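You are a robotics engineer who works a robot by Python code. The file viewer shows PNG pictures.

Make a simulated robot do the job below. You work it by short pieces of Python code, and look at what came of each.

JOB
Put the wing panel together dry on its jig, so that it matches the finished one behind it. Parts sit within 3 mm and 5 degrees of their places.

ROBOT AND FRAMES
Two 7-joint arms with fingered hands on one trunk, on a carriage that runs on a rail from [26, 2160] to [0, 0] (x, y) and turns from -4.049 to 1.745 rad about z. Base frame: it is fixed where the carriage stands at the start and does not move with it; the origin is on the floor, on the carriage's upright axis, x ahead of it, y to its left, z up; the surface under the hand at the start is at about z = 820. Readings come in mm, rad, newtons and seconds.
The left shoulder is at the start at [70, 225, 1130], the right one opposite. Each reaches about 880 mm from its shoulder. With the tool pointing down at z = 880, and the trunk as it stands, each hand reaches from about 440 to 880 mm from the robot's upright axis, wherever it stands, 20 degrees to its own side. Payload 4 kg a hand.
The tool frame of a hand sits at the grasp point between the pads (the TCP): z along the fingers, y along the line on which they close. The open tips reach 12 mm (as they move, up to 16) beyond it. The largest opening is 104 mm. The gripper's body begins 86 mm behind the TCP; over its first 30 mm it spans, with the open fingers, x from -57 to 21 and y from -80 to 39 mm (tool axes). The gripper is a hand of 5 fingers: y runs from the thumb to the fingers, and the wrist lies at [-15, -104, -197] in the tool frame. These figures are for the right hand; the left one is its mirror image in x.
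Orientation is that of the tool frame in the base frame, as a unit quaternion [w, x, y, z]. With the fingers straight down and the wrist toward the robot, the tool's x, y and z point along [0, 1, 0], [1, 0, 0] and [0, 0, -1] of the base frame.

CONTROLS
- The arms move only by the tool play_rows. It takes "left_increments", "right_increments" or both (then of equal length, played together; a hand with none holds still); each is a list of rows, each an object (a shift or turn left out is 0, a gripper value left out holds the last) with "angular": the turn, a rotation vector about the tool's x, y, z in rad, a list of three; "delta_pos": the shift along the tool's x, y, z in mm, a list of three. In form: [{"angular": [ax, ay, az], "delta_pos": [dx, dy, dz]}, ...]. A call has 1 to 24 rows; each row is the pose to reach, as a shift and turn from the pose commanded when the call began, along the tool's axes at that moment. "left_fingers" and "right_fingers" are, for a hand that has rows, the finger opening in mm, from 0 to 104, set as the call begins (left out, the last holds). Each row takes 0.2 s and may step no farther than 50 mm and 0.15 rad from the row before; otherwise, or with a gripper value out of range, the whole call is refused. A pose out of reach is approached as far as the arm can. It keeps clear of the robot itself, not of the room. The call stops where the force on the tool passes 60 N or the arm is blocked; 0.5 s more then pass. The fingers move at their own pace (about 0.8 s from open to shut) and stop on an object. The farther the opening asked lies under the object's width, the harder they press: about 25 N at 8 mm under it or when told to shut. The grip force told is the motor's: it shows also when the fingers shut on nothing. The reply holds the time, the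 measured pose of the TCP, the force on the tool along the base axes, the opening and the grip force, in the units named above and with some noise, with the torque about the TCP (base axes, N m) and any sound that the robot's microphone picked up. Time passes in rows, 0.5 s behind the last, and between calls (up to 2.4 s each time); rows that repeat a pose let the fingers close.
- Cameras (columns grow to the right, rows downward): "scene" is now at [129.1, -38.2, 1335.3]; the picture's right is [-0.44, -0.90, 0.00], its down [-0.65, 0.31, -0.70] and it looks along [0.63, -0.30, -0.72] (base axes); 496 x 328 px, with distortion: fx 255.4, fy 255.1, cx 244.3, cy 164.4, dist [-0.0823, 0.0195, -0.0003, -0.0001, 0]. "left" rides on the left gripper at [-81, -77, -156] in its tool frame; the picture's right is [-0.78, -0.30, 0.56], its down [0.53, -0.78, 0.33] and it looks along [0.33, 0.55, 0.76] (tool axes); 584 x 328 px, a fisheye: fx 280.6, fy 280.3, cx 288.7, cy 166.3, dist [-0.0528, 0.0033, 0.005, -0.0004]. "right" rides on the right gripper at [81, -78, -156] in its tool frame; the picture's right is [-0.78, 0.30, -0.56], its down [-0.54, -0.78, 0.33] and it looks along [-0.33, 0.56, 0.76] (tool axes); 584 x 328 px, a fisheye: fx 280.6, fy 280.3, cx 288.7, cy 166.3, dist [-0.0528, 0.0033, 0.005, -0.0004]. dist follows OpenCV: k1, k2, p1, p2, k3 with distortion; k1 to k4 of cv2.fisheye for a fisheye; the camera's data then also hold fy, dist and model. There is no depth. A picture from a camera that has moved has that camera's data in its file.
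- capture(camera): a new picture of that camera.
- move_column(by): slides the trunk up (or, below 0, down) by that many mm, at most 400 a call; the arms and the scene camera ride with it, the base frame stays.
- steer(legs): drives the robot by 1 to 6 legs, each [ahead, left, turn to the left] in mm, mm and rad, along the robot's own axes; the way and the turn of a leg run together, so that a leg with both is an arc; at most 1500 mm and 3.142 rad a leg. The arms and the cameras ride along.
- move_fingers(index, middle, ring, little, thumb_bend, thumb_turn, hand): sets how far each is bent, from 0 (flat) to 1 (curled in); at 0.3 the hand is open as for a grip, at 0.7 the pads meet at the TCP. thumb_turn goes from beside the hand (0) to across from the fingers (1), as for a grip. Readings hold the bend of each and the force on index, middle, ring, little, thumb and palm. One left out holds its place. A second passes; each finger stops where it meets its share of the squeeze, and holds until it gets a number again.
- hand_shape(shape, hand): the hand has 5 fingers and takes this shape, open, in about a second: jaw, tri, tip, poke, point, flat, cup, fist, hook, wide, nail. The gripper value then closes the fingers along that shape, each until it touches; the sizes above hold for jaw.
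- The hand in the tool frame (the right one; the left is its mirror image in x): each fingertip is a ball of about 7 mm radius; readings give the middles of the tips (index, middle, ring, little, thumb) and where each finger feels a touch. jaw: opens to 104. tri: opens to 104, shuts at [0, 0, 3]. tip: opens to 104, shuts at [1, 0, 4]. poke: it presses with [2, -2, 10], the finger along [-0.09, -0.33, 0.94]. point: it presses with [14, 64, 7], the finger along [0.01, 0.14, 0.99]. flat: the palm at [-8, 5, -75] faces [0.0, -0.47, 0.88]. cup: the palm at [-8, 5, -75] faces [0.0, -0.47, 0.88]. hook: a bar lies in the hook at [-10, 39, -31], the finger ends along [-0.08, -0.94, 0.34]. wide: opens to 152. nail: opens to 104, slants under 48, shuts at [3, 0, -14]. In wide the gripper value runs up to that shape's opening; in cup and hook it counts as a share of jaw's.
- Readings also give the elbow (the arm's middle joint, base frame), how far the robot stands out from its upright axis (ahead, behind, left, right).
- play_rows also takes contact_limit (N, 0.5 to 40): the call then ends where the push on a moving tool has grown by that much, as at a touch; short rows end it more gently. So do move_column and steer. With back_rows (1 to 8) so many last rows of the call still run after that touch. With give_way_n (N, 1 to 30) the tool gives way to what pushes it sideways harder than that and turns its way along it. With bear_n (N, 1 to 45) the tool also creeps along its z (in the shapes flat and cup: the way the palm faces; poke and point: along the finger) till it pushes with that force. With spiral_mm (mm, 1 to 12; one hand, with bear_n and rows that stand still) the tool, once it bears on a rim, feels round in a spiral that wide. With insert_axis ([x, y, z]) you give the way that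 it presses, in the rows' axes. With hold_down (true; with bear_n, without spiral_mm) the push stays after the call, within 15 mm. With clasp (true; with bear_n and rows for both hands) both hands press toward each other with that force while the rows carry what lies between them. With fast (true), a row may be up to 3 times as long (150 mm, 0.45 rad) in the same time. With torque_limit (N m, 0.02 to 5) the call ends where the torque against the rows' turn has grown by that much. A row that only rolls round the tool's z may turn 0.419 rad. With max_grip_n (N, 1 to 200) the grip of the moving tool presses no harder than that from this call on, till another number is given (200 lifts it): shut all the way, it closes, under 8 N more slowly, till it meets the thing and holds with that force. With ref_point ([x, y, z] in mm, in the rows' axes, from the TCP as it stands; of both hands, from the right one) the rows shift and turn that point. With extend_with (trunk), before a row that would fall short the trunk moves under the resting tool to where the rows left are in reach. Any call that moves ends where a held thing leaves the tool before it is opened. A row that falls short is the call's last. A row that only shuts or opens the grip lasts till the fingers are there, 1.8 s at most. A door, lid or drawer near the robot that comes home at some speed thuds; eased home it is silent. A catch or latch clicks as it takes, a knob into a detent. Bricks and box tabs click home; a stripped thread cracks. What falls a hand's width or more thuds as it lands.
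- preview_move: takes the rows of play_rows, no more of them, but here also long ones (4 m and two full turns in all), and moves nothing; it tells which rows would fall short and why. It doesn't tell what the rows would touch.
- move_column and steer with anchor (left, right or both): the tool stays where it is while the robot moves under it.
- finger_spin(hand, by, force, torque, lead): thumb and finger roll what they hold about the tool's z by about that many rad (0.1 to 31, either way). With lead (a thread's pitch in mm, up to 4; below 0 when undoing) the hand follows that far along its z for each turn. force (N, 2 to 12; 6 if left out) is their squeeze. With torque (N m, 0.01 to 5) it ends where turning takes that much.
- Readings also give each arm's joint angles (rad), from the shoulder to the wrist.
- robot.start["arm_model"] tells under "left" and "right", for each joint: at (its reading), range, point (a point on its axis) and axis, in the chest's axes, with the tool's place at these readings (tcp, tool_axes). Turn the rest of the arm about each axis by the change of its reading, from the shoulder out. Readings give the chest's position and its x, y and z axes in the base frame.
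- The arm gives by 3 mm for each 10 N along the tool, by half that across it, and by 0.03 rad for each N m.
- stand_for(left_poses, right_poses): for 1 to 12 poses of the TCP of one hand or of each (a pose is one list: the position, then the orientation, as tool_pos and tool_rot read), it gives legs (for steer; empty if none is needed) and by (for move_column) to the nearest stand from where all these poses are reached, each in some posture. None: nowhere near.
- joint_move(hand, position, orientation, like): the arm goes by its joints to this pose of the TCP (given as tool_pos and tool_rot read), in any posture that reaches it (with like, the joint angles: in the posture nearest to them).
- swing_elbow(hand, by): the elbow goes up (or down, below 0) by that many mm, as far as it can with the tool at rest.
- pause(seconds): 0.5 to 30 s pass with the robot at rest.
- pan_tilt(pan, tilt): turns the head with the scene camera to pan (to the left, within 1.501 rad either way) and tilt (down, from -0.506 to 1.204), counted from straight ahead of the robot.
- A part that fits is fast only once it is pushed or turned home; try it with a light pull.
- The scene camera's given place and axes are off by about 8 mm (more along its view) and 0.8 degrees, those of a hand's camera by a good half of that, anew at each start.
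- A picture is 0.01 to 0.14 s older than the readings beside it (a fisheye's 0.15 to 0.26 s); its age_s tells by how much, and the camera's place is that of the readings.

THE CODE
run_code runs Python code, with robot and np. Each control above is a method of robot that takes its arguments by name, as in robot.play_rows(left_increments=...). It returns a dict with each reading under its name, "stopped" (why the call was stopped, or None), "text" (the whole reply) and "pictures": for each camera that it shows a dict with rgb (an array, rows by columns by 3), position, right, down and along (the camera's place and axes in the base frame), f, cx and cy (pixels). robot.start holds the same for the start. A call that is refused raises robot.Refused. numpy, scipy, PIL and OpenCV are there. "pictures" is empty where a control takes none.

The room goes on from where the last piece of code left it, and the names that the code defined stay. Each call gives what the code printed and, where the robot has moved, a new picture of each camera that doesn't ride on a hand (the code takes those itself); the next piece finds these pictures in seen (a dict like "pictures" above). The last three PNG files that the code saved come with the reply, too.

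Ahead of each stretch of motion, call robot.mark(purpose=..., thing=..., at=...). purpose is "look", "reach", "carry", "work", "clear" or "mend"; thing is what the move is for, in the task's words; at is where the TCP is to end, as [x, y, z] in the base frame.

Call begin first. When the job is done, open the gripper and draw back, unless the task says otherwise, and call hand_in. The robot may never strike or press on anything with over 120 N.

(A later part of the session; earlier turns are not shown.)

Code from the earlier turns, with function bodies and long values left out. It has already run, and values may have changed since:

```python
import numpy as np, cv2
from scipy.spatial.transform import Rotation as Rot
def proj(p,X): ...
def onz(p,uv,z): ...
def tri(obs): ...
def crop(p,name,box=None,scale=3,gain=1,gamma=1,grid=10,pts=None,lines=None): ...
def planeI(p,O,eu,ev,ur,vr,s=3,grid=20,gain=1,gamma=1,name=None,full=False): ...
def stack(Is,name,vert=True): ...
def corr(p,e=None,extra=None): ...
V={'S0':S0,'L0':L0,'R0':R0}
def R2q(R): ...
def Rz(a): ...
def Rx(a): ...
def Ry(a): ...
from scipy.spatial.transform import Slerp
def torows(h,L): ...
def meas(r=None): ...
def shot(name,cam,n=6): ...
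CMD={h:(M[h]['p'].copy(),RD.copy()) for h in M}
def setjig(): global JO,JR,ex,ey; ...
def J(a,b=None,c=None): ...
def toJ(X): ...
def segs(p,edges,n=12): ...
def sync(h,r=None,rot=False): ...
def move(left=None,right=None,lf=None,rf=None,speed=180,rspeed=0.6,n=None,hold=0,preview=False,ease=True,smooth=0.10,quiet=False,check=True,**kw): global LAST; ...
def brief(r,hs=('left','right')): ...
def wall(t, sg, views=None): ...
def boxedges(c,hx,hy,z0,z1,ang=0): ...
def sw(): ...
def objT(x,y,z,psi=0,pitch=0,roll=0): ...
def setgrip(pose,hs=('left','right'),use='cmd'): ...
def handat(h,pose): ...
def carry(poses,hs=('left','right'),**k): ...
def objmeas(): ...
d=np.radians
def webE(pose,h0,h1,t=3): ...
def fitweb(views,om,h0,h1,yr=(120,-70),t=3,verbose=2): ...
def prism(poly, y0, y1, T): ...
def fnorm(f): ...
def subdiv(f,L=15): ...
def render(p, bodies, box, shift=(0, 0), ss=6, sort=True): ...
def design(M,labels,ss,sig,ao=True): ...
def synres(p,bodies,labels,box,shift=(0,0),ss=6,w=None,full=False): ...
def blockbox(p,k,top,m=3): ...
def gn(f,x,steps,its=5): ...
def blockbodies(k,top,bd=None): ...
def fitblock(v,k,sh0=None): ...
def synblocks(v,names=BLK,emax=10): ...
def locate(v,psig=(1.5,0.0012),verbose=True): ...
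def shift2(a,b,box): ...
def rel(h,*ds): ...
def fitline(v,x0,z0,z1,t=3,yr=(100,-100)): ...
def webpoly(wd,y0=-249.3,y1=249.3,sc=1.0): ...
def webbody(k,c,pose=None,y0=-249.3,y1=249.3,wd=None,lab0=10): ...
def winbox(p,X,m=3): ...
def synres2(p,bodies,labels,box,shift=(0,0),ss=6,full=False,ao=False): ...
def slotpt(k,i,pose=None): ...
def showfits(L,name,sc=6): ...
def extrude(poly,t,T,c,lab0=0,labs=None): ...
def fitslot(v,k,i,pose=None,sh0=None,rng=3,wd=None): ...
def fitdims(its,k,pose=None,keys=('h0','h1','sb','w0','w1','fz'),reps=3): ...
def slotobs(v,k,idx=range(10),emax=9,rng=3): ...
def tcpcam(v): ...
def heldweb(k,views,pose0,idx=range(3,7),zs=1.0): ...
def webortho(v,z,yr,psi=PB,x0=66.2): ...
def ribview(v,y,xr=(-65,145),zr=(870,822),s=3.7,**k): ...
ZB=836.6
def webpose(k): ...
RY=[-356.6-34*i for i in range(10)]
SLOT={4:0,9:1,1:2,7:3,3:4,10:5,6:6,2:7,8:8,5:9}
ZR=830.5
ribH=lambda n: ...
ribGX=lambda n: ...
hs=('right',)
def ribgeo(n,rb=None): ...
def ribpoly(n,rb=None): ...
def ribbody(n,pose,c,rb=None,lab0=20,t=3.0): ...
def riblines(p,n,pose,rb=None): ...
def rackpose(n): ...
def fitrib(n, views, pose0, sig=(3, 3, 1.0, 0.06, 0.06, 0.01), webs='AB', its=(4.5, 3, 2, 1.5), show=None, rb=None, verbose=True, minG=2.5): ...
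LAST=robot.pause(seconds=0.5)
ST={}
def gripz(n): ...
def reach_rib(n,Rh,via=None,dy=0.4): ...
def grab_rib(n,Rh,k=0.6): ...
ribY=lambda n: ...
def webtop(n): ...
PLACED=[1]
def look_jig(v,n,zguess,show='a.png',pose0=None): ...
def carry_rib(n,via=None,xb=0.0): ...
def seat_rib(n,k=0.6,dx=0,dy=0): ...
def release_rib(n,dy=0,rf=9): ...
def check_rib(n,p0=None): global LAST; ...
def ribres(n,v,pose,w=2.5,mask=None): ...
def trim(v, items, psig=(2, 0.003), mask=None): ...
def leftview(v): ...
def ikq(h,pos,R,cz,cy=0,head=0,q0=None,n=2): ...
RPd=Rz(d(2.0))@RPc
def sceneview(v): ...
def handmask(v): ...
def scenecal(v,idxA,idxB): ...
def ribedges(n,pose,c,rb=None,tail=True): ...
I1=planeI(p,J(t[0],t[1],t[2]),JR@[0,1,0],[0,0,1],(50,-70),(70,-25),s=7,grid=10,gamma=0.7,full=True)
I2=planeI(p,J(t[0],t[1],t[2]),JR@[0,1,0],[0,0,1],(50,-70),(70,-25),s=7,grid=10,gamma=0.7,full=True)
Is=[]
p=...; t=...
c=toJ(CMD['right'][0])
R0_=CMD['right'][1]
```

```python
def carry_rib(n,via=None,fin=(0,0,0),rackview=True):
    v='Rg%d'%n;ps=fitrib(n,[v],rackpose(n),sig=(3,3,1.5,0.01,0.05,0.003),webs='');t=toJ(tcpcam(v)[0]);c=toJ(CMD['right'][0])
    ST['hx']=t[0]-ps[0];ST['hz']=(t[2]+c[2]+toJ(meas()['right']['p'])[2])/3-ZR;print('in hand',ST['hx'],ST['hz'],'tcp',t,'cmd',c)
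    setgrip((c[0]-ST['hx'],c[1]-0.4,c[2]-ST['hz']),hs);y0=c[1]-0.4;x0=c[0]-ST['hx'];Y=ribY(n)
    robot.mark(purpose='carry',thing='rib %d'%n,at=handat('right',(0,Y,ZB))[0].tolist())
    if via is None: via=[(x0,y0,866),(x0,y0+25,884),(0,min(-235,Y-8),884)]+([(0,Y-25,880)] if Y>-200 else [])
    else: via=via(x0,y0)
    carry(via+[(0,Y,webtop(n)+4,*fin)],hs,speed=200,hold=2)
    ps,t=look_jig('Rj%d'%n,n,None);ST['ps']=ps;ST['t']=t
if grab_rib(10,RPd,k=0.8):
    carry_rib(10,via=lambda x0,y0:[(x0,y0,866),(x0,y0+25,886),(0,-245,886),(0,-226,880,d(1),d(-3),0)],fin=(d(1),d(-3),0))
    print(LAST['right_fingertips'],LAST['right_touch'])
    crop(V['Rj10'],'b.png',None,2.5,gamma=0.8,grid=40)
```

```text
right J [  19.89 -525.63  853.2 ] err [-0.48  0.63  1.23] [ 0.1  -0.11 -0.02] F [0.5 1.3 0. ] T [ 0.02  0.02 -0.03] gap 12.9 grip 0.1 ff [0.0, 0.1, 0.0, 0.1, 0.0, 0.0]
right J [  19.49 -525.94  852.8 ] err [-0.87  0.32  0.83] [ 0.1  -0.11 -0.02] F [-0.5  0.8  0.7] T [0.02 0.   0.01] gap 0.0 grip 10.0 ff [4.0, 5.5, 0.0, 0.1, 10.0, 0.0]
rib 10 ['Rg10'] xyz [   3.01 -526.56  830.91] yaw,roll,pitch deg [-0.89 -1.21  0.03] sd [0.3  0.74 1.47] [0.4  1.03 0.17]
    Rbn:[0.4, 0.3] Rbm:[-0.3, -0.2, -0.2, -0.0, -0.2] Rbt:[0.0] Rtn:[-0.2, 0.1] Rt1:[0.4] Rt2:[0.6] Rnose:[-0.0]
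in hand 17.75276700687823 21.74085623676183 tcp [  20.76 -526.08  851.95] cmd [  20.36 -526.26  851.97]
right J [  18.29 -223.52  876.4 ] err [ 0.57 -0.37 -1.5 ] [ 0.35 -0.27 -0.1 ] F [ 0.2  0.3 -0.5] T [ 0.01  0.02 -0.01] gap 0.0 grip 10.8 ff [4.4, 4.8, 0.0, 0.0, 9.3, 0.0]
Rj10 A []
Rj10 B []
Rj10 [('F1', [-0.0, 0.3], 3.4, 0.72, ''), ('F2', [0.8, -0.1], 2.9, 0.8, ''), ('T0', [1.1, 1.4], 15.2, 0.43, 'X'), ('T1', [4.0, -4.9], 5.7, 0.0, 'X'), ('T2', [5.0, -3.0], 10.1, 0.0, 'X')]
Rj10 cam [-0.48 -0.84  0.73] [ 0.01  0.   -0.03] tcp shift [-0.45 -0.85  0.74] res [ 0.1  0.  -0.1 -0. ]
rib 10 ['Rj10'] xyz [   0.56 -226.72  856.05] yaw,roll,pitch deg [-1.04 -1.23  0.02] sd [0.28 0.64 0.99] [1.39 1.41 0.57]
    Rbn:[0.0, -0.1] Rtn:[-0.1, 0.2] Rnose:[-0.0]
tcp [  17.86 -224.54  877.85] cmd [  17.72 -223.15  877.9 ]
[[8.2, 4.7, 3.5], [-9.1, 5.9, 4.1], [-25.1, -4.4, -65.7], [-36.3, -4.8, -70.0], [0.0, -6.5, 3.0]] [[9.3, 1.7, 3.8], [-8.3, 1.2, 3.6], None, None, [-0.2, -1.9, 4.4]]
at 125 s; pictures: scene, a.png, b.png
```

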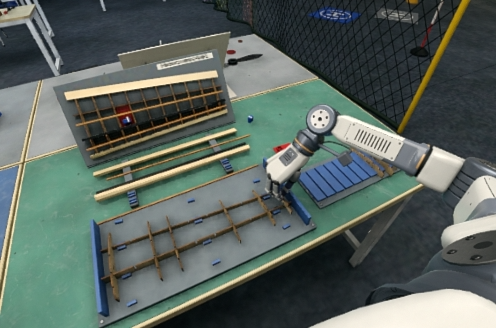

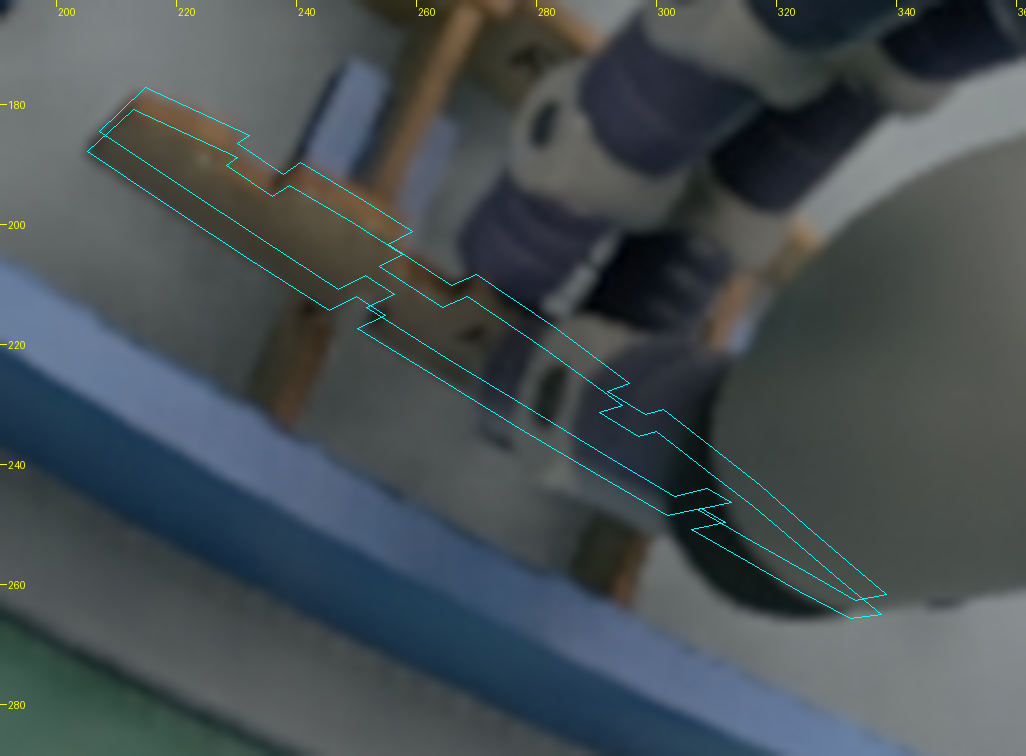

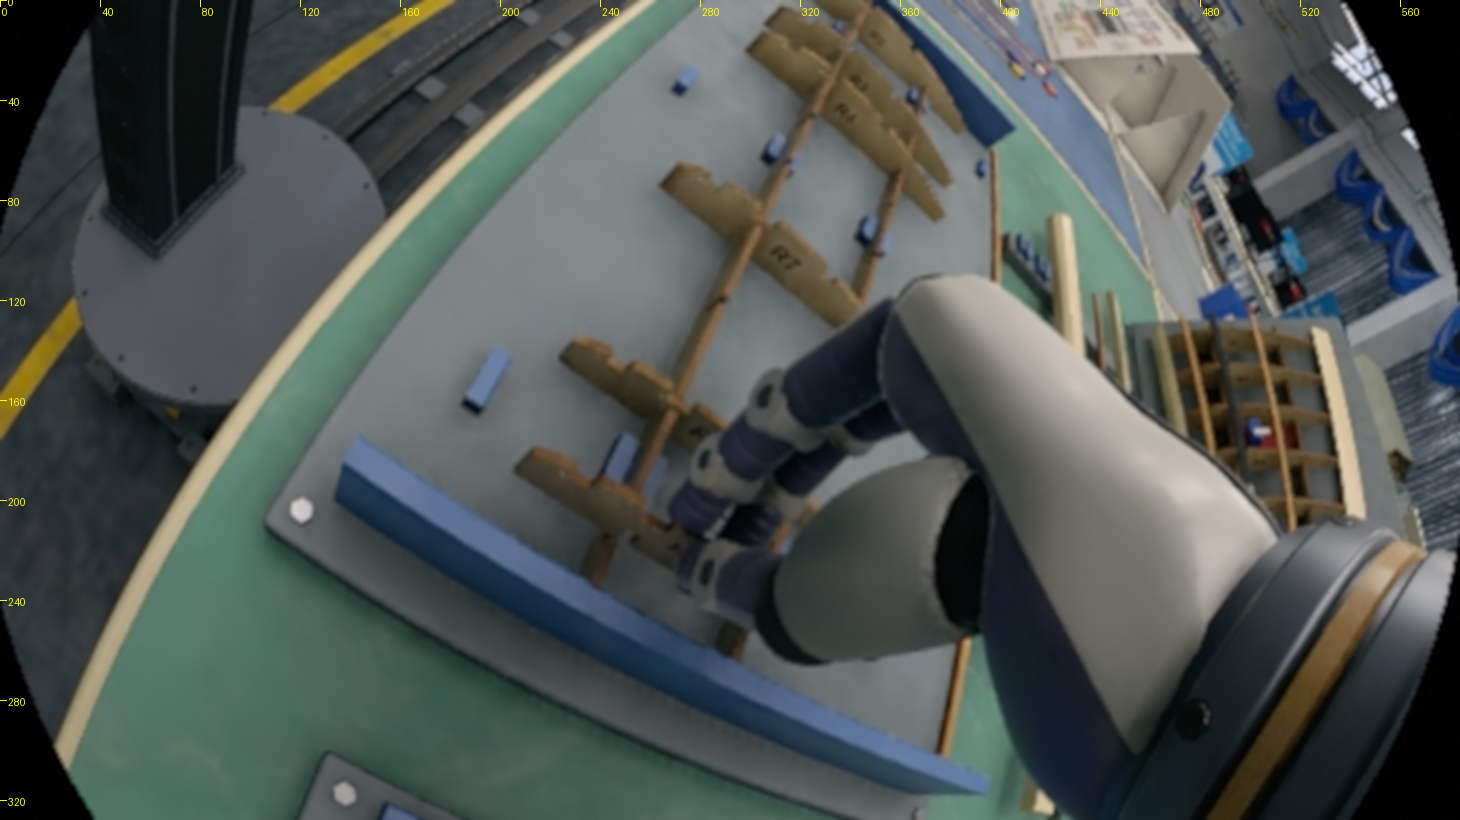

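```python
v='Rj10';shot(v,'right',16);slotobs(v,'A',[7]);synblocks(v,['F1','F2'],emax=7);locate(v);t=toJ(tcpcam(v)[0]);print(t)
ps=fitrib(10,[v],(0.3,-226,t[2]-ST['hz'],0,-0.03,0),sig=(3,3,1.0,0.06,0.06,0.005),webs='',its=(3,2,1.5,1.5),minG=0.8)
p=corr(V[v]);L=riblines(p,10,ps)+[proj(p,subdiv(f)) for f,l in webbody('A',p['position'],None,-249.3,-200)[-2:]]
im=np.asarray(p['rgb']);q=dict(p);q['rgb']=np.repeat((128+5*(im[...,0]-im[...,2]))[...,None],3,2)
stack([crop(p,None,(200,170,290,240),8,gain=1.8,gamma=0.8,lines=L),crop(p,None,(200,170,290,240),8,gain=1.8,gamma=0.8)],'a.png',False)
stack([crop(q,None,(200,170,290,240),8),crop(p,None,(290,230,380,300),8,gain=1.5,gamma=0.8,lines=L)],'b.png',False)
```

```text
Rj10 A [(7, [-0.1, 0.0], 3.8, '')]
Rj10 [('F1', [-0.0, 0.3], 3.4, 0.72, ''), ('F2', [0.8, -0.0], 2.8, 0.82, '')]
Rj10 cam [-0.5  -0.92  0.95] [ 0.    0.   -0.04] tcp shift [-0.45 -0.97  0.95] res [ 0.1  0.   0.1  0.1 -0.1 -0. ]
[  17.85 -224.67  878.06]
rib 10 ['Rj10'] xyz [   0.6  -226.66  856.33] yaw,roll,pitch deg [-0.09 -3.19  0.  ] sd [0.26 0.45 0.99] [0.36 0.76 0.29]
    Rbn:[0.3, 0.0, 0.2, -0.1, -0.2, 0.1, -0.3] Rbm:[0.2, -0.1] Rtn:[-0.4, -0.2] Rt1:[0.2] Rt2:[0.4] Rnose:[0.0]
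at 125 s; pictures: a.png, b.png
```

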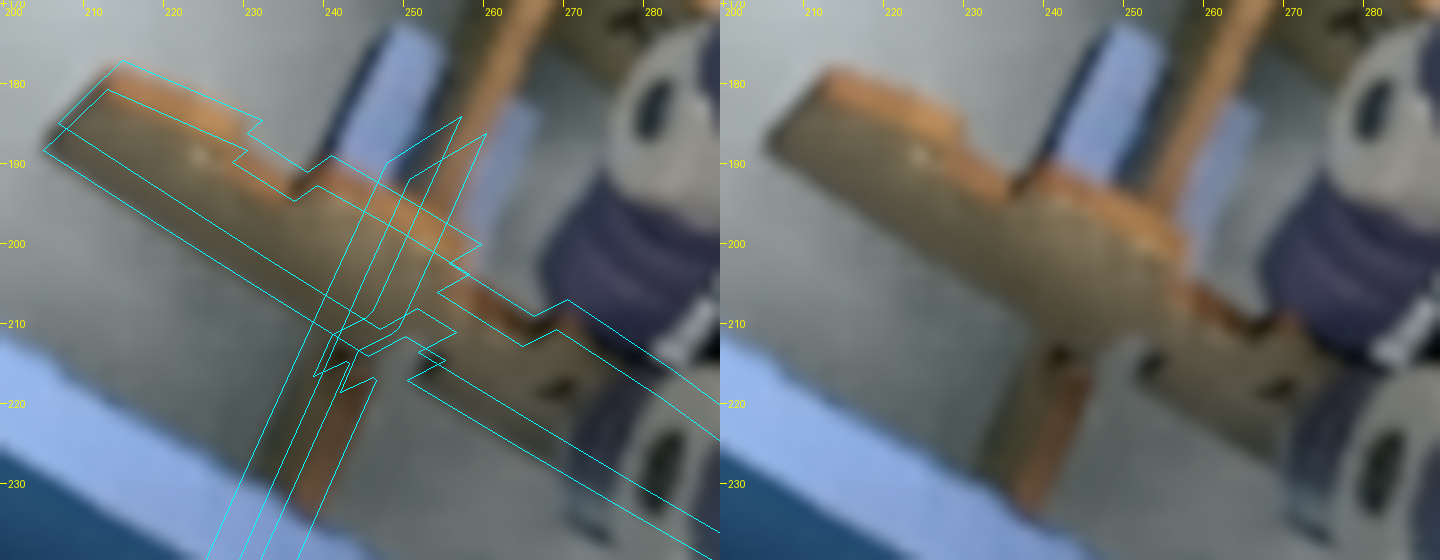

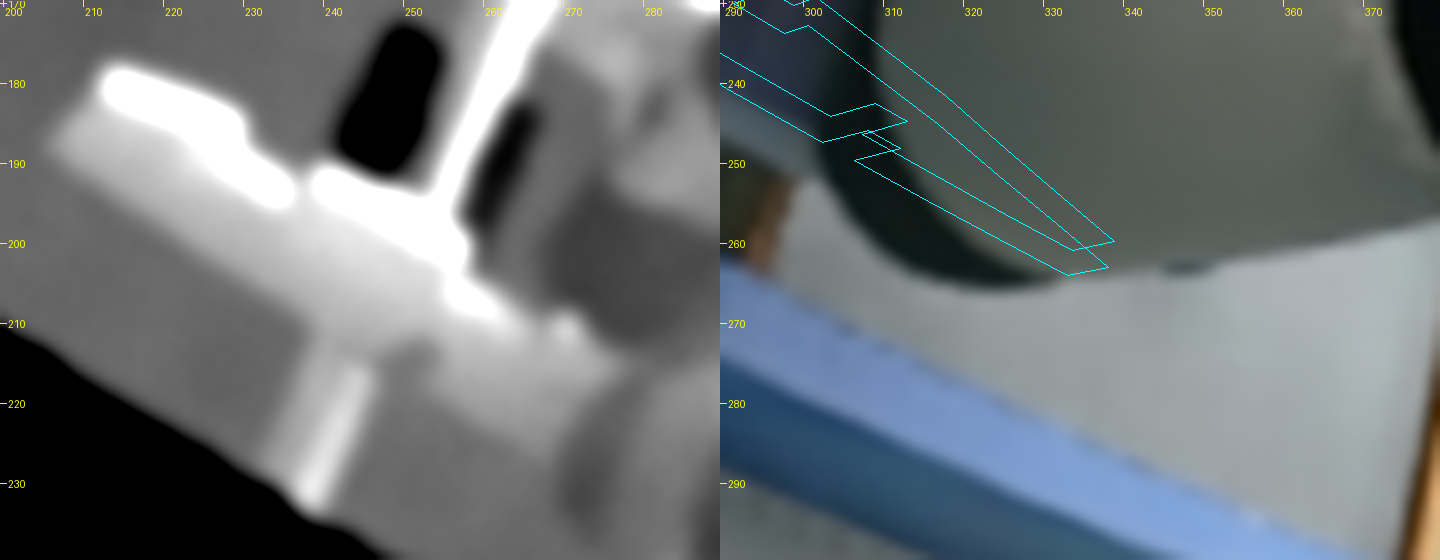

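```python
def seat_rib(n,k=0.8,dx=0,dy=0,roll=0,lim=4):
    ps,t=ST['ps'],ST['t'];err=(t-toJ(CMD['right'][0]))*[1,1,0];Y=ribY(n)
    q=np.array(ps);q[:3]-=(1-k)*err;setgrip(tuple(q),hs);print('arm error',err)
    carry([(dx,Y+dy+np.sin(roll)*0,webtop(n)+2,0,roll,0),(dx,Y+dy,ZB-2,0,roll,0)],hs,speed=20,rspeed=0.12,contact_limit=lim,ease=False,smooth=0.02)
    return check_rib(n)
ST['ps']=np.array([0.6,-226.5,856.0,d(0.3),d(-3.2),0]);ST['t']=t
ps=seat_rib(10,k=0.8,dy=-0.2,roll=d(-3.0))
```

```text
arm error [ 0.13 -1.51  0.  ]
STOPPED: stopped in row 6 (right hand): the force on the tool changed by as much as was asked; the commanded pose now lies on the row's line, as far along as the tool got
right J [  16.67 -222.54  858.7 ] err [-0.49 -0.22  0.  ] [ 0.15 -0.15  0.2 ] F [-0.3 -0.6  0.5] T [ 0.    0.   -0.01] gap 0.0 grip 9.4 ff [4.5, 5.0, 0.0, 0.1, 9.8, 0.0]
right J [  16.77 -222.54  858.7 ] err [-0.39 -0.22  0.  ] [ 0.15 -0.15  0.2 ] F [0.6 0.2 0.8] T [-0.01 -0.01  0.02] gap 0.0 grip 10.0 ff [4.5, 5.0, 0.0, 0.0, 9.7, 0.0]
Rs10_7 A []
Rs10_7 B []
Rs10_7 [('F1', [-0.8, -0.8], 3.6, 0.82, ''), ('F2', [-0.9, -1.1], 3.0, 0.85, ''), ('T0', [-2.0, 2.0], 16.1, 0.44, 'X'), ('T1', [-4.1, -5.1], 7.9, 0.0, 'X'), ('T2', [-5.2, 2.3], 12.1, 0.02, 'X')]
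Rs10_7 cam [ 0.91 -0.17 -0.14] [ 0.   -0.01 -0.06] tcp shift [ 1.   -0.25 -0.13] res [ 0.1  0.1 -0.1 -0. ]
rib 10 ['Rs10_7'] xyz [  -0.81 -224.56  836.6 ] yaw,roll,pitch deg [-0.37 -3.71  0.01] sd [0.28 0.55 0.99] [0.79 0.99 0.57]
    Rbn:[0.1, 0.0, 0.1, -0.2] Rtn:[-0.3, -0.2] Rt1:[0.6] Rnose:[0.0]
tcp [  16.09 -223.09  858.32] cmd [  17.17 -222.32  858.7 ]
at 128 s; pictures: scene, b.png
```

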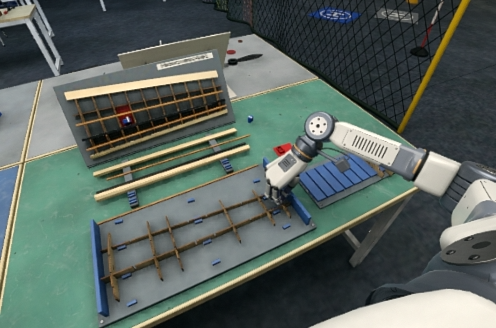

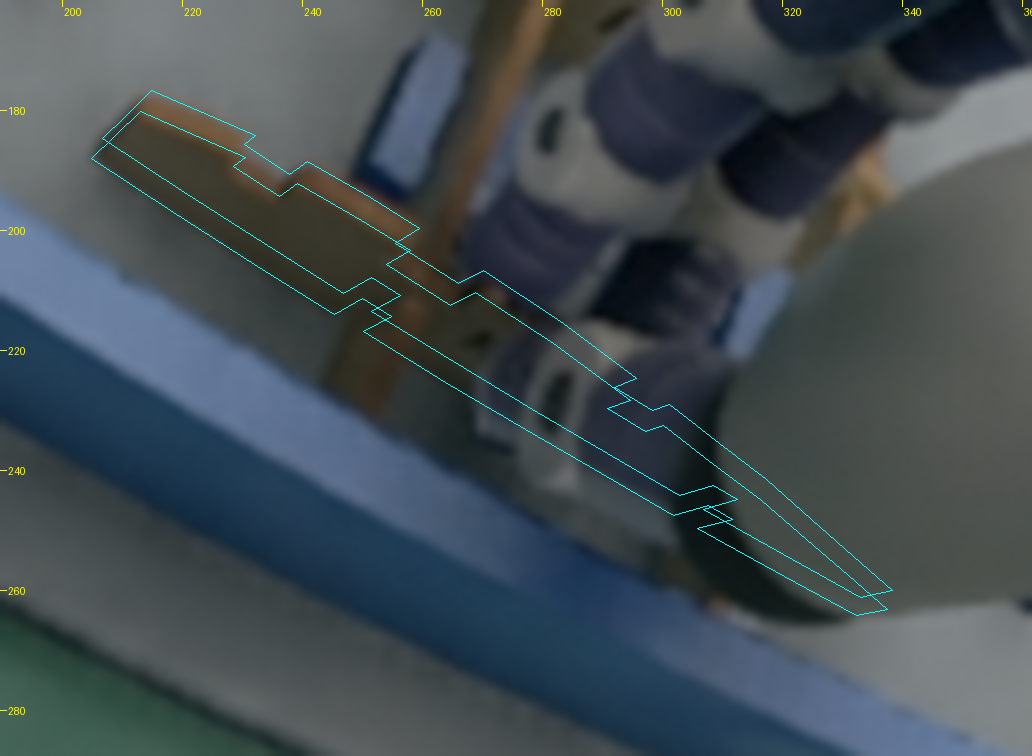

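```python
RMd=Rz(np.pi)@RPd
def P7(pos,R): return [float(x) for x in pos]+R2q(R)
for n in (5,8):
    for tl in (0,10,20):
        R=Ry(d(-tl))@RMd
        poses=[P7(J(20,RY[SLOT[n]],858),R),P7(J(20,RY[SLOT[n]],910),R),P7(J(20,ribY(n),862),R),P7(J(20,ribY(n),862),Rz(d(-4))@R),P7(J(20,ribY(n),905),R)]
        r=robot.stand_for(right_poses=poses);print(n,tl,r['text'][:300])
for n in (6,2):
    for tl in (0,10,20):
        R=Ry(d(-tl))@RPd
        poses=[P7(J(20,RY[SLOT[n]],858),R),P7(J(20,RY[SLOT[n]],900),R),P7(J(20,ribY(n),862),R),P7(J(20,ribY(n),905),R)]
        r=robot.stand_for(right_poses=poses);print(n,tl,r['text'][:300])
```

```text
5 0 legs: []
by: -100.0
5 10 legs: []
by: -100.0
5 20 legs: []
by: 0.0
8 0 legs: []
by: -100.0
8 10 legs: []
by: 0.0
8 20 legs: []
by: 0.0
6 0 legs: None
by: None
6 10 legs: None
by: None
6 20 legs: []
by: -200.0
2 0 legs: None
by: None
2 10 legs: None
by: None
2 20 legs: None
by: None
at 128 s; pictures: scene
```

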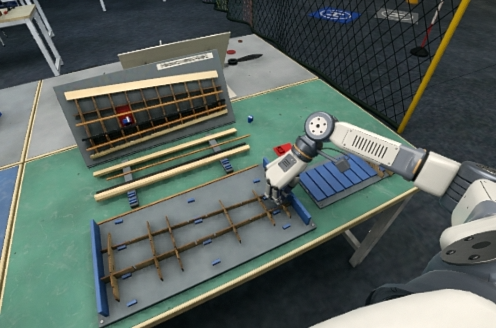

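```python
def pv(h,L):
    r=robot.preview_move(**{h+'_increments':torows(h,L)});return r['text']
for tl in (20,10):
  RT=Ry(d(-tl))@RMd
  L=[(J(17,-222,930),RPd),(J(20,-350,930),Rz(d(-60))@RPd),(J(20,-500,930),Rz(d(-120))@RPd),(J(20,-662,900),RT),(J(20,-662,858),RT),(J(20,-662,910),RT),(J(20,-400,910),RT),(J(20,-225,910),RT),(J(20,-125,910),RT),(J(20,-125,860),RT),(J(20,-25,900),RT),(J(20,-25,860),RT),(J(20,25,900),RT),(J(20,25,860),RT)]
  print(tl,pv('right',L))
```

```text
20 right hand would fall short: row 4, 5, 6, 7, 8 (row 4: joint 7 at its end (1 is at the shoulder); short by 64.0 mm and 1.955 rad; another posture of the arm reaches the last pose; with extend_with the robot looks for a place from which the rows are in reach)
right fingertips at the last pose, as now bent (base frame): [[468.0, -57.0, 860.0], [452.0, -57.0, 854.0], [414.0, -42.0, 913.0], [401.0, -41.0, 913.0], [461.0, -44.0, 857.0]]
10 right hand would fall short: row 4, 5, 6, 7, 8, 9 (row 4: joint 4 at its end (1 is at the shoulder); short by 93.0 mm and 2.95 rad; another posture of the arm reaches the last pose; with extend_with the robot looks for a place from which the rows are in reach)
right fingertips at the last pose, as now bent (base frame): [[468.0, -57.0, 858.0], [451.0, -57.0, 855.0], [423.0, -42.0, 920.0], [411.0, -41.0, 922.0], [460.0, -44.0, 857.0]]
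at 128 s; pictures: scene
```

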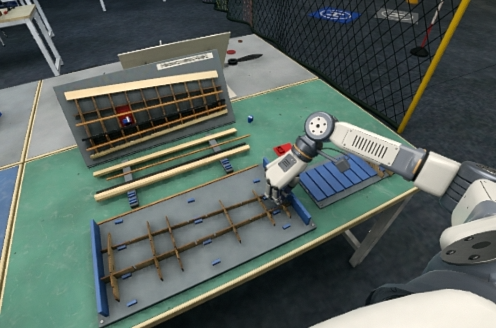

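```python
def torows(h,L):
    p0,R0_=CMD[h];out=[];prev=np.zeros(3)
    for p,R in L:
        r=Rot.from_matrix(R0_.T@R).as_rotvec();a=np.linalg.norm(r)
        if a>1e-6:
            r2=r*(a-2*np.pi)/a
            if np.linalg.norm(r2-prev)<np.linalg.norm(r-prev): r=r2
        prev=r;out.append(dict(delta_pos=[float(v) for v in R0_.T@(p-p0)],angular=[float(v) for v in r]))
    return out
for tl in (20,10):
  RT=Ry(d(-tl))@RMd
  L=[(J(17,-222,930),RPd),(J(20,-350,930),Rz(d(-60))@RPd),(J(20,-500,930),Rz(d(-120))@RPd),(J(20,-662,900),RT),(J(20,-662,858),RT),(J(20,-662,910),RT),(J(20,-400,910),RT),(J(20,-225,910),RT),(J(20,-125,910),RT),(J(20,-125,860),RT),(J(20,-25,900),RT),(J(20,-25,860),RT),(J(20,25,900),RT),(J(20,25,860),RT)]
  print(tl,pv('right',L))
```

```text
20 right hand would fall short: row 11, 12, 13, 14 (row 11: the arm would meet the robot's body; short by 62.0 mm and 0.0 rad; another posture of the arm reaches the last pose; with extend_with the robot looks for a place from which the rows are in reach)
right fingertips at the last pose, as now bent (base frame): [[468.0, -57.0, 860.0], [452.0, -57.0, 854.0], [414.0, -42.0, 913.0], [401.0, -41.0, 913.0], [461.0, -44.0, 857.0]]
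10 right hand would fall short: row 9, 10, 11, 12, 13, 14 (row 9: joint 6, 7 at its end (1 is at the shoulder); short by 42.0 mm and 0.0 rad; another posture of the arm reaches the last pose; with extend_with the robot looks for a place from which the rows are in reach)
right fingertips at the last pose, as now bent (base frame): [[468.0, -57.0, 858.0], [451.0, -57.0, 855.0], [423.0, -42.0, 920.0], [411.0, -41.0, 922.0], [460.0, -44.0, 857.0]]
at 128 s; pictures: scene
```

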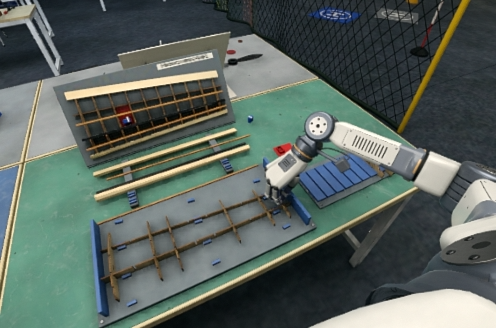

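```python
import re
for dz in (0,100):
  for tl in (0,10,20,30):
    RT=Ry(d(-tl))@RMd
    ys=list(range(-325,126,50))
    L=[(J(17,-222,930),RPd),(J(20,-350,930),Rz(d(-60))@RPd),(J(20,-450,930),Rz(d(-120))@RPd),(J(20,-500,900-dz),RT)]+[(J(20,y,885-dz),RT) for y in ys]
    t=pv('right',L);m=re.search(r'\(row (\d+): (.*?); short by ([\d.]+) mm',t)
    print(dz,tl,(ys[int(m.group(1))-5]-float(m.group(3)),m.group(2)) if m else t[:60])
```

```text
0 0 (-55.0, 'joint 6, 7 at its end (1 is at the shoulder)')
0 10 (-155.0, 'joint 6, 7 at its end (1 is at the shoulder)')
0 20 (-89.0, "the arm would meet the robot's body")
0 30 (-29.0, "the arm would meet the robot's body")
100 0 every row is in reach
right fingertips at the last pose, as 
100 10 (-43.0, "the arm would meet the robot's body")
100 20 (10.0, "the arm would meet the robot's body")
100 30 (49.0, "the arm would meet the robot's body")
at 128 s; pictures: scene
```

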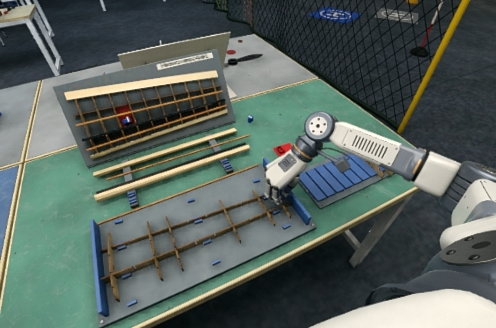

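```python
for dz in (50,100,150):
  for tl,rl in ((0,0),(0,4),(10,0),(10,4),(20,0),(20,4),(25,4)):
    RT=Ry(d(-tl))@Rx(d(-rl))@RPd
    ys=[-450,-500,-540,-560,-580,-600,-620,-640,-660]
    L=[(J(17,-222,930+dz),RPd)]+[(J(20,y,865+dz),RT) for y in ys]
    t=pv('right',L);m=re.search(r'\(row (\d+): (.*?); short by ([\d.]+) mm',t)
    print('trunk',100-dz,'tilt',tl,'roll',rl,(ys[int(m.group(1))-2]+float(m.group(3)),m.group(2)) if m else t[:60])
```

```text
trunk 50 tilt 0 roll 0 (-547.0, 'the arm is stretched')
trunk 50 tilt 0 roll 4 (-562.0, 'the arm is stretched')
trunk 50 tilt 10 roll 0 (-571.0, 'the arm is stretched')
trunk 50 tilt 10 roll 4 (-587.0, 'the arm is stretched')
trunk 50 tilt 20 roll 0 (-590.0, 'the arm is stretched')
trunk 50 tilt 20 roll 4 (-607.0, 'the arm is stretched')
trunk 50 tilt 25 roll 4 (-615.0, 'the arm is stretched')
trunk 0 tilt 0 roll 0 (-557.0, 'joint 6 at its end (1 is at the shoulder)')
trunk 0 tilt 0 roll 4 (-572.0, 'joint 6 at its end (1 is at the shoulder)')
trunk 0 tilt 10 roll 0 (-580.0, 'the arm is stretched')
trunk 0 tilt 10 roll 4 (-596.0, 'the arm is stretched')
trunk 0 tilt 20 roll 0 (-599.0, 'the arm is stretched')
trunk 0 tilt 20 roll 4 (-615.0, 'the arm is stretched')
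trunk 0 tilt 25 roll 4 (-624.0, 'the arm is stretched')
trunk -50 tilt 0 roll 0 (-560.0, 'joint 6 at its end (1 is at the shoulder)')
trunk -50 tilt 0 roll 4 (-575.0, 'joint 6 at its end (1 is at the shoulder)')
trunk -50 tilt 10 roll 0 (-584.0, 'joint 6 at its end (1 is at the shoulder)')
trunk -50 tilt 10 roll 4 (-600.0, 'joint 6 at its end (1 is at the shoulder)')
trunk -50 tilt 20 roll 0 (-604.0, 'joint 6 at its end (1 is at the shoulder)')
trunk -50 tilt 20 roll 4 (-619.0, 'the arm is stretched')
trunk -50 tilt 25 roll 4 (-627.0, 'the arm is stretched')
at 128 s; pictures: scene
```

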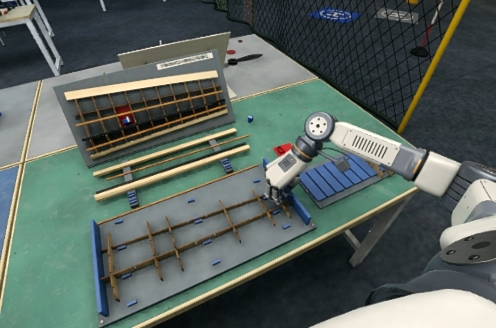

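```python
print(onz(corr(V['Rj3b']),(466,125),820),onz(corr(V['Rj3b']),(412,57),820),onz(corr(V['Rj10']),(466,82),820))
print(tri([(corr(V['Rj3b']),(499,75)),(corr(V['Rj10']),(492,40))]))
for tl in (10,13):
  RT=Ry(d(-tl))@RMd;dz=100
  for cy,Y in ((0,-125),(140,25)):
    L=[(J(17,-222,860),RPd),(J(20,-350,850),Rz(d(-60))@RPd),(J(20,-500,830),Rz(d(-120))@RPd),(J(20,-662,800),RT),(J(20,-662,755),RT),(J(20,-662,810),RT),(J(20,-400,810),RT),(J(20,Y-cy,810),RT),(J(20,Y-cy+4,755),Rz(d(-4))@Rx(d(-4))@RT),(J(20,Y-cy+4,755),Rz(d(4))@Rx(d(4))@RT)]
    print(tl,cy,pv('right',L)[:150])
```

```text
[1285.42  912.41  820.  ] [848.15 902.85 820.  ] [1276.14  943.5   820.  ]
(array([1071.68,  829.97, 1082.46]), [array([ 0.6, -0.4]), array([-0.5,  0.3])])
10 0 every row is in reach
right fingertips at the last pose, as now bent (base frame): [[467.0, -202.0, 753.0], [450.0, -203.0, 750.0], [421.0, -195.0, 81
10 140 every row is in reach
right fingertips at the last pose, as now bent (base frame): [[467.0, -192.0, 753.0], [450.0, -193.0, 750.0], [422.0, -185.0, 81
13 0 every row is in reach
right fingertips at the last pose, as now bent (base frame): [[467.0, -202.0, 753.0], [450.0, -203.0, 749.0], [418.0, -195.0, 81
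13 140 every row is in reach
right fingertips at the last pose, as now bent (base frame): [[467.0, -192.0, 753.0], [450.0, -193.0, 749.0], [418.0, -185.0, 81
at 128 s; pictures: scene
```

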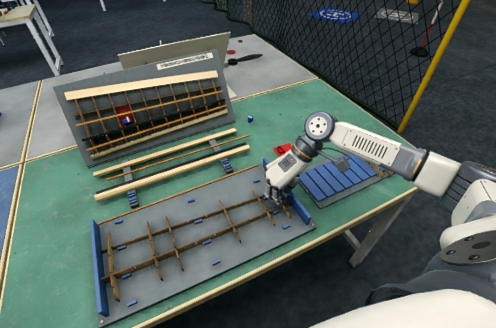

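```python
def column(by):
    global LAST
    c0=LAST['chest position'][2];LAST=robot.move_column(by=by)
    for h in CMD: CMD[h]=(CMD[h][0]+[0,0,by],CMD[h][1])
    brief(LAST);print('chest',c0,LAST['chest position'])
RMt=Ry(d(-10))@RMd
print([ribGX(n) for n in range(1,11)])
robot.mark(purpose='clear',thing='rib 10',at=(CMD['right'][0]+[0,2,100]).tolist())
move(right=rel('right',(0,2,1.5)),rf=7,n=1);PLACED.append(10)
column(100)
def reach_rib(n,Rh,via,dx=1,dy=0.4,dz=0,rspeed=0.7,up=17):
    tgt=np.array([ribGX(n)+dx,RY[SLOT[n]]+dy,gripz(n)+dz]);robot.mark(purpose='reach',thing='rib %d'%n,at=J(tgt).tolist())
    move(right=via+[(J(tgt+[0,0,up]),Rh)],rf=12,speed=210,rspeed=rspeed,hold=2)
    v='Rh%d'%n;shot(v,'right');V[v]['xmask']=np.zeros((328,584),bool);V[v]['xmask'][175:255,258:]=True
    ps=fitrib(n,[v],rackpose(n),sig=(3,3,0.3,0.004,0.02,0.003),webs='',show='a.png');t=toJ(tcpcam(v)[0])
    off=np.array([ps[0]-1.8,ps[1]-RY[SLOT[n]],0])+(toJ(CMD['right'][0])-t)*[1,1,0]
    print('tcp',t,'suggested shift',off);ST['off']=off;ST['tgt']=tgt
    crop(V[v],'b.png',None,2.5,gamma=0.8,grid=40)
```

```text
[25.0, 24.27777777777778, 23.555555555555557, 22.833333333333332, 22.11111111111111, 21.38888888888889, 20.666666666666668, 19.944444444444443, 19.22222222222222, 18.5]
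right J [  16.86 -221.24  861.8 ] err [-0.31 -0.92  1.6 ] [ 0.15 -0.15  0.2 ] F [ 0.2 -0.5 -0.2] T [0.   0.02 0.04] gap 3.2 grip 0.1 ff [0.0, 0.0, 0.0, 0.0, 0.1, 0.0]
left J [  51.16  398.09 1102.4 ] err [ 1.36 -1.91  2.4 ] [-0.08  0.08 -0.2 ] F [-0.2 -0.7  0.2] T [ 0.03 -0.01  0.  ] gap 8.9 grip 0.2 ff [0.0, 0.0, 0.1, 0.0, 0.1, 0.0]
right J [  16.75 -220.94  958.8 ] err [-0.41 -0.62 -1.4 ] [ 0.15 -0.15  0.2 ] F [ 0.  -1.   0.1] T [0.   0.01 0.01] gap 7.9 grip 0.1 ff [0.1, 0.0, 0.1, 0.1, 0.0, 0.0]
chest 1230.0 [-0.1, 0.0, 1328.7]
at 130 s; pictures: scene
```

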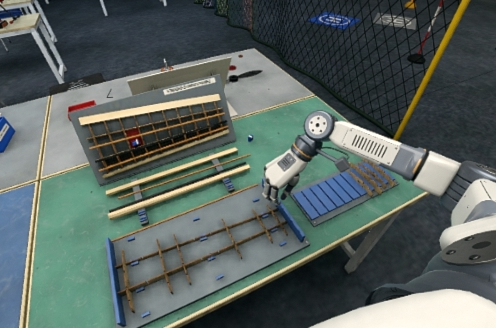

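```python
shot('R30','right');synblocks('R30',['F1','F2','T2'],emax=7);slotobs('R30','A',[7]);locate('R30')
ps=fitrib(10,['R30'],(0,-225,ZB,0,0,0),sig=(2,2,0.3,0.03,0.06,0.02),webs='',minG=1.0)
p=corr(V['R30']);crop(p,'c.png',(150,130,330,280),6,gamma=0.7,lines=riblines(p,10,(0,-225,ZB,0,0,0))+riblines(p,9,(0,-175,ZB,0,0,0)))
assert abs(ps[1]+225)<2
c=toJ(CMD['right'][0]);R0_=CMD['right'][1]
sl=Slerp([0,1],Rot.from_matrix([Rz(d(-120))@RPd,RMt]))
reach_rib(5,RMt,[(J(20,-370,950),Rz(d(-60))@RPd),(J(22,-520,930),Rz(d(-120))@RPd),(J(24,-655,897),RMt)],dx=1.5,dy=-0.4,dz=-1.3)
```

```text
R30 [('F1', [-0.1, 0.3], 2.5, 0.76, ''), ('F2', [0.2, 0.9], 2.6, 0.85, ''), ('T2', [-3.6, 5.9], 19.9, 0.53, 'X')]
R30 A [(7, [-0.2, 0.3], 4.2, '')]
R30 cam [-0.45  0.55  0.2 ] [-0.    0.01 -0.05] tcp shift [-0.4   0.47  0.19] res [ 0.   0.1 -0.2 -0.2  0.2  0.2]
rib 10 ['R30'] xyz [   0.   -225.47  836.64] yaw,roll,pitch deg [-0.31 -9.66 -0.91] sd [0.36 0.12 0.3 ] [0.56 0.88 1.21]
    Rbn:[0.3, 0.2, -0.0, 0.1, 0.1, 0.1, 0.1] Rbm:[-0.4, -0.1, 0.1, 0.1, -0.2, -0.1, -0.1, -0.0, -0.3, -0.1] Rbt:[-0.2, -0.1] Rtn:[-0.5, -0.4] Rt1:[-0.2] Rt2:[-0.0] Rt3:[0.4, 0.5] Rtt:[0.3, 0.4, 0.4, 0.3, 0.2] Rnose:[0.1]
right J [  23.82 -664.49  872.4 ] err [ 0.2  -1.49 -1.12] [0.1  0.01 0.09] F [ 0.4 -0.9 -0.4] T [ 0.01  0.03 -0.05] gap 13.4 grip 0.1 ff [0.1, 0.1, 0.0, 0.1, 0.0, 0.0]
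rib 5 ['Rh5'] xyz [   3.29 -662.58  830.52] yaw,roll,pitch deg [-0.38  1.76 -0.07] sd [0.45 0.27 0.3 ] [0.23 0.94 0.18]
    Rbt:[0.1, -0.0, -0.0, 0.1, 0.2, 0.2, 0.0, 0.1] Rt3:[-0.1, -0.2, -0.1] Rtt:[-0.1, -0.2, -0.3, -0.3, -0.3, -0.3] Rtail:[-0.2]
tcp [  24.48 -663.49  873.78] suggested shift [0.63 0.5  0.  ]
at 136 s; pictures: scene, c.png, a.png, b.png
```

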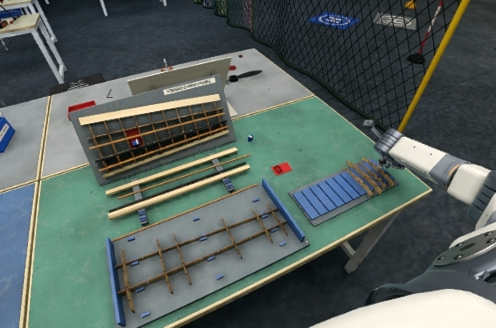

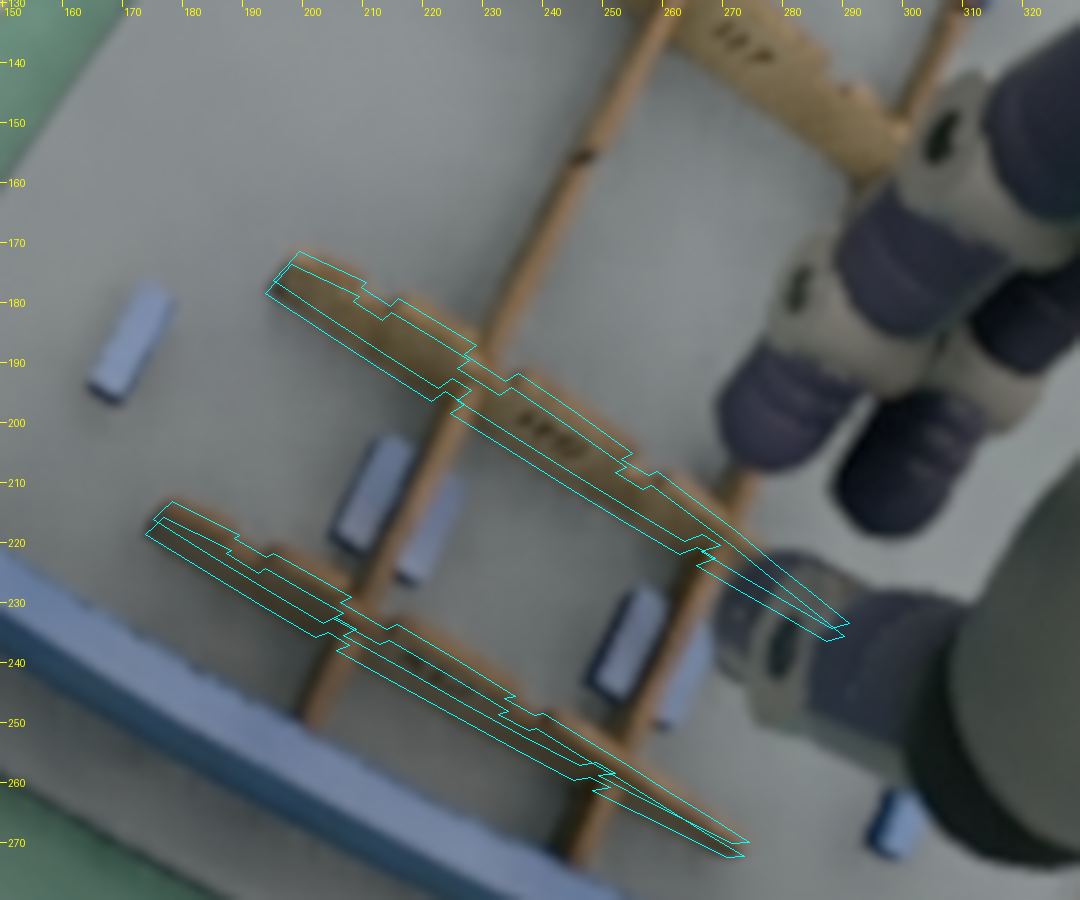

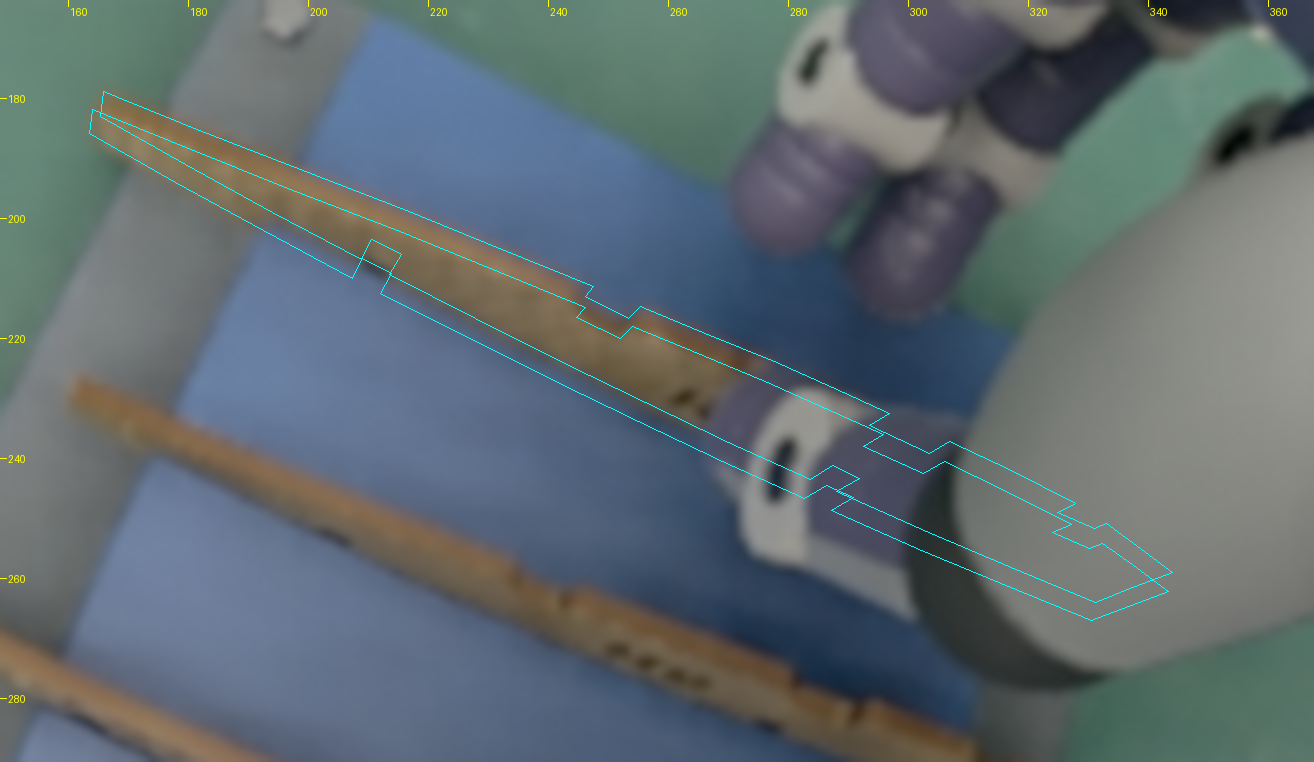

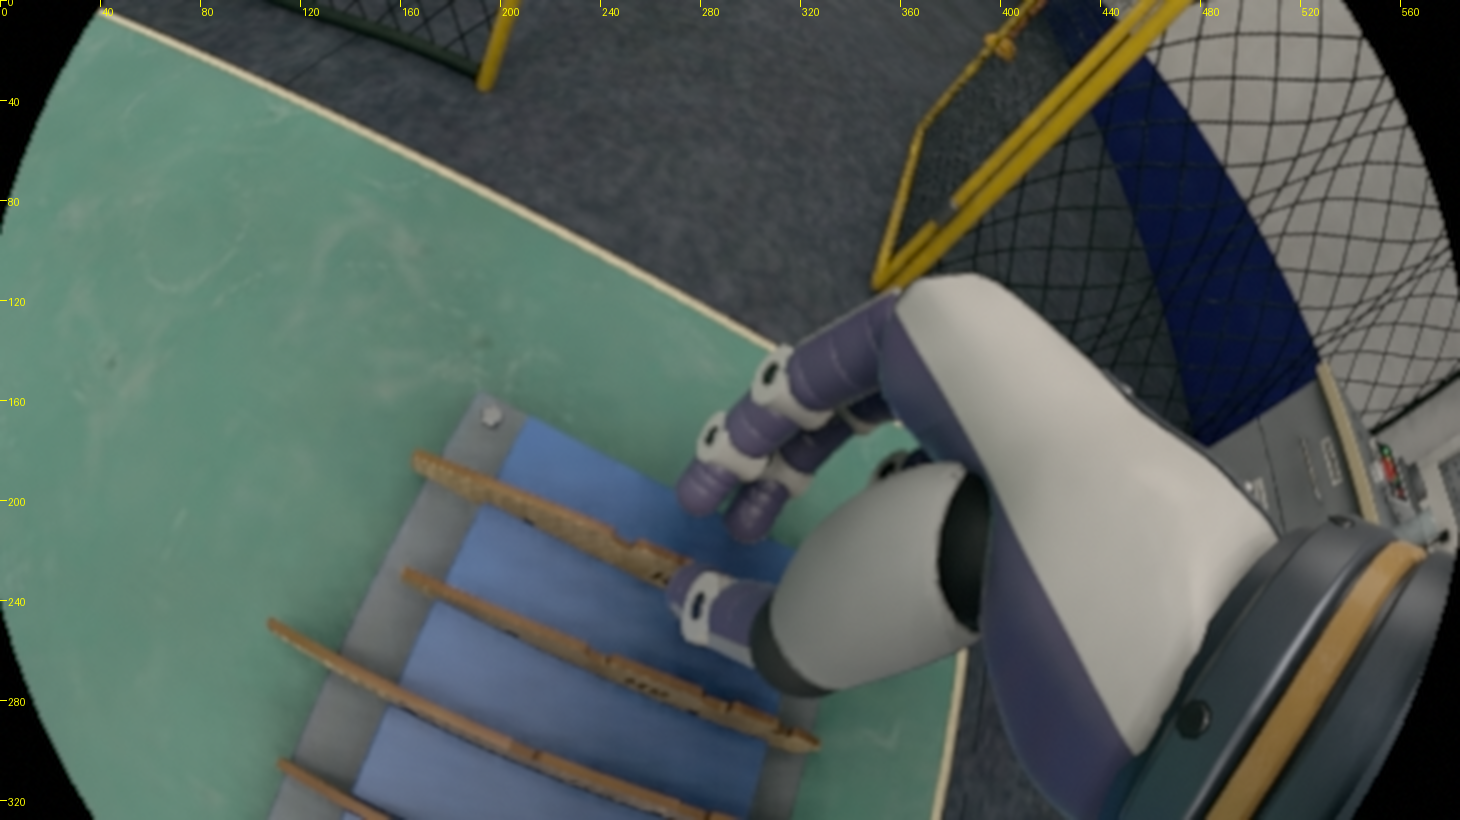

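```python
def slide(by):
    global LAST
    m0=meas();LAST=robot.steer(legs=[[0.012*by,float(by),0]]);m1=meas()
    dp=np.mean([m1[h]['p']-m0[h]['p'] for h in CMD],0);dp[2]=0
    for h in CMD: CMD[h]=(CMD[h][0]+dp,CMD[h][1])
    brief(LAST);print('moved',dp,LAST['robot x, y, heading'],LAST['chest position'],LAST['chest axes'][0])
def inhand(n,dy=0.4):
    v='Rg%d'%n;ps=fitrib(n,[v],rackpose(n),sig=(3,3,1.5,0.01,0.05,0.003),webs='');t=toJ(tcpcam(v)[0]);c=toJ(CMD['right'][0])
    ST['hx']=t[0]-ps[0];ST['hz']=(t[2]+c[2]+toJ(meas()['right']['p'])[2])/3-ZR;print('in hand',ST['hx'],ST['hz'],'tcp',t,'cmd',c)
    y0=c[1]-dy;x0=c[0]-ST['hx'];setgrip((x0,y0,c[2]-ST['hz']),hs)
    robot.mark(purpose='carry',thing='rib %d'%n,at=handat('right',(0,ribY(n),ZB))[0].tolist());return x0,y0
if grab_rib(5,RMt,k=0.8):
    x0,y0=inhand(5,-0.4)
    carry([(x0,y0,868),(x0,y0+25,884),(0,-400,886),(-3.5,25-140,884)],hs,speed=220)
    print(LAST['right_joint angles'])
    slide(140)
```

```text
right J [  24.2  -663.58  857.3 ] err [ 0.09 -0.99  0.78] [ 0.1 -0.1  0.1] F [ 0.4  0.1 -0.2] T [0.03 0.   0.  ] gap 13.4 grip 0.1 ff [0.0, 0.1, 0.1, 0.0, 0.0, 0.0]
right J [  24.   -663.59  857.3 ] err [-0.11 -0.99  0.78] [0.1  0.01 0.09] F [-0.2 -0.3 -1.1] T [ 0.   -0.03 -0.03] gap 3.0 grip 10.0 ff [4.2, 4.3, 0.0, 0.0, 8.4, 0.1]
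rib 5 ['Rg5'] xyz [   3.01 -662.07  830.57] yaw,roll,pitch deg [0.01 2.7  0.  ] sd [0.5  0.67 1.46] [0.23 1.01 0.17]
    Rbt:[0.1, -0.0, -0.1, -0.0, 0.0, 0.1, 0.0, -0.1] Rt3:[-0.1, -0.2, 0.0] Rtt:[0.1, -0.2, -0.0, 0.0, 0.1, 0.0] Rtail:[0.0]
in hand 21.3569241187638 26.43248651000374 tcp [  24.37 -662.89  856.98] cmd [  24.11 -662.6   856.52]
right J [  17.49 -115.92  909.8 ] err [-0.36 -0.52 -0.63] [-0.01 -0.34 -0.02] F [ 0.7 -0.6  0.9] T [-0.02  0.02  0.  ] gap 0.0 grip 9.7 ff [4.0, 3.7, 0.1, 0.1, 7.8, 0.0]
[1.061, 0.513, -1.698, 1.813, 0.759, -2.011, 3.002]
left J [  49.08  540.18 1101.7 ] err [-0.15 -1.08  1.7 ] [-0.08  0.08 -0.2 ] F [-0.3 -0.5 -0.8] T [ 0.03 -0.04  0.05] gap 8.9 grip 0.1 ff [0.0, 0.1, 0.0, 0.0, 0.0, 0.0]
right J [ 16.64  24.88 909.6 ] err [-0.66 -0.98 -0.83] [ 0.1  -0.21  0.1 ] F [0.1 0.  0. ] T [0.02 0.03 0.  ] gap 0.0 grip 9.9 ff [4.0, 3.8, 0.0, 0.0, 8.2, 0.0]
moved [  1.4  141.25   0.  ] [1.2, 143.3, 0.003] [0.4, 140.7, 1331.0] [1.0, 0.0001, 0.0002]
at 145 s; pictures: scene
```

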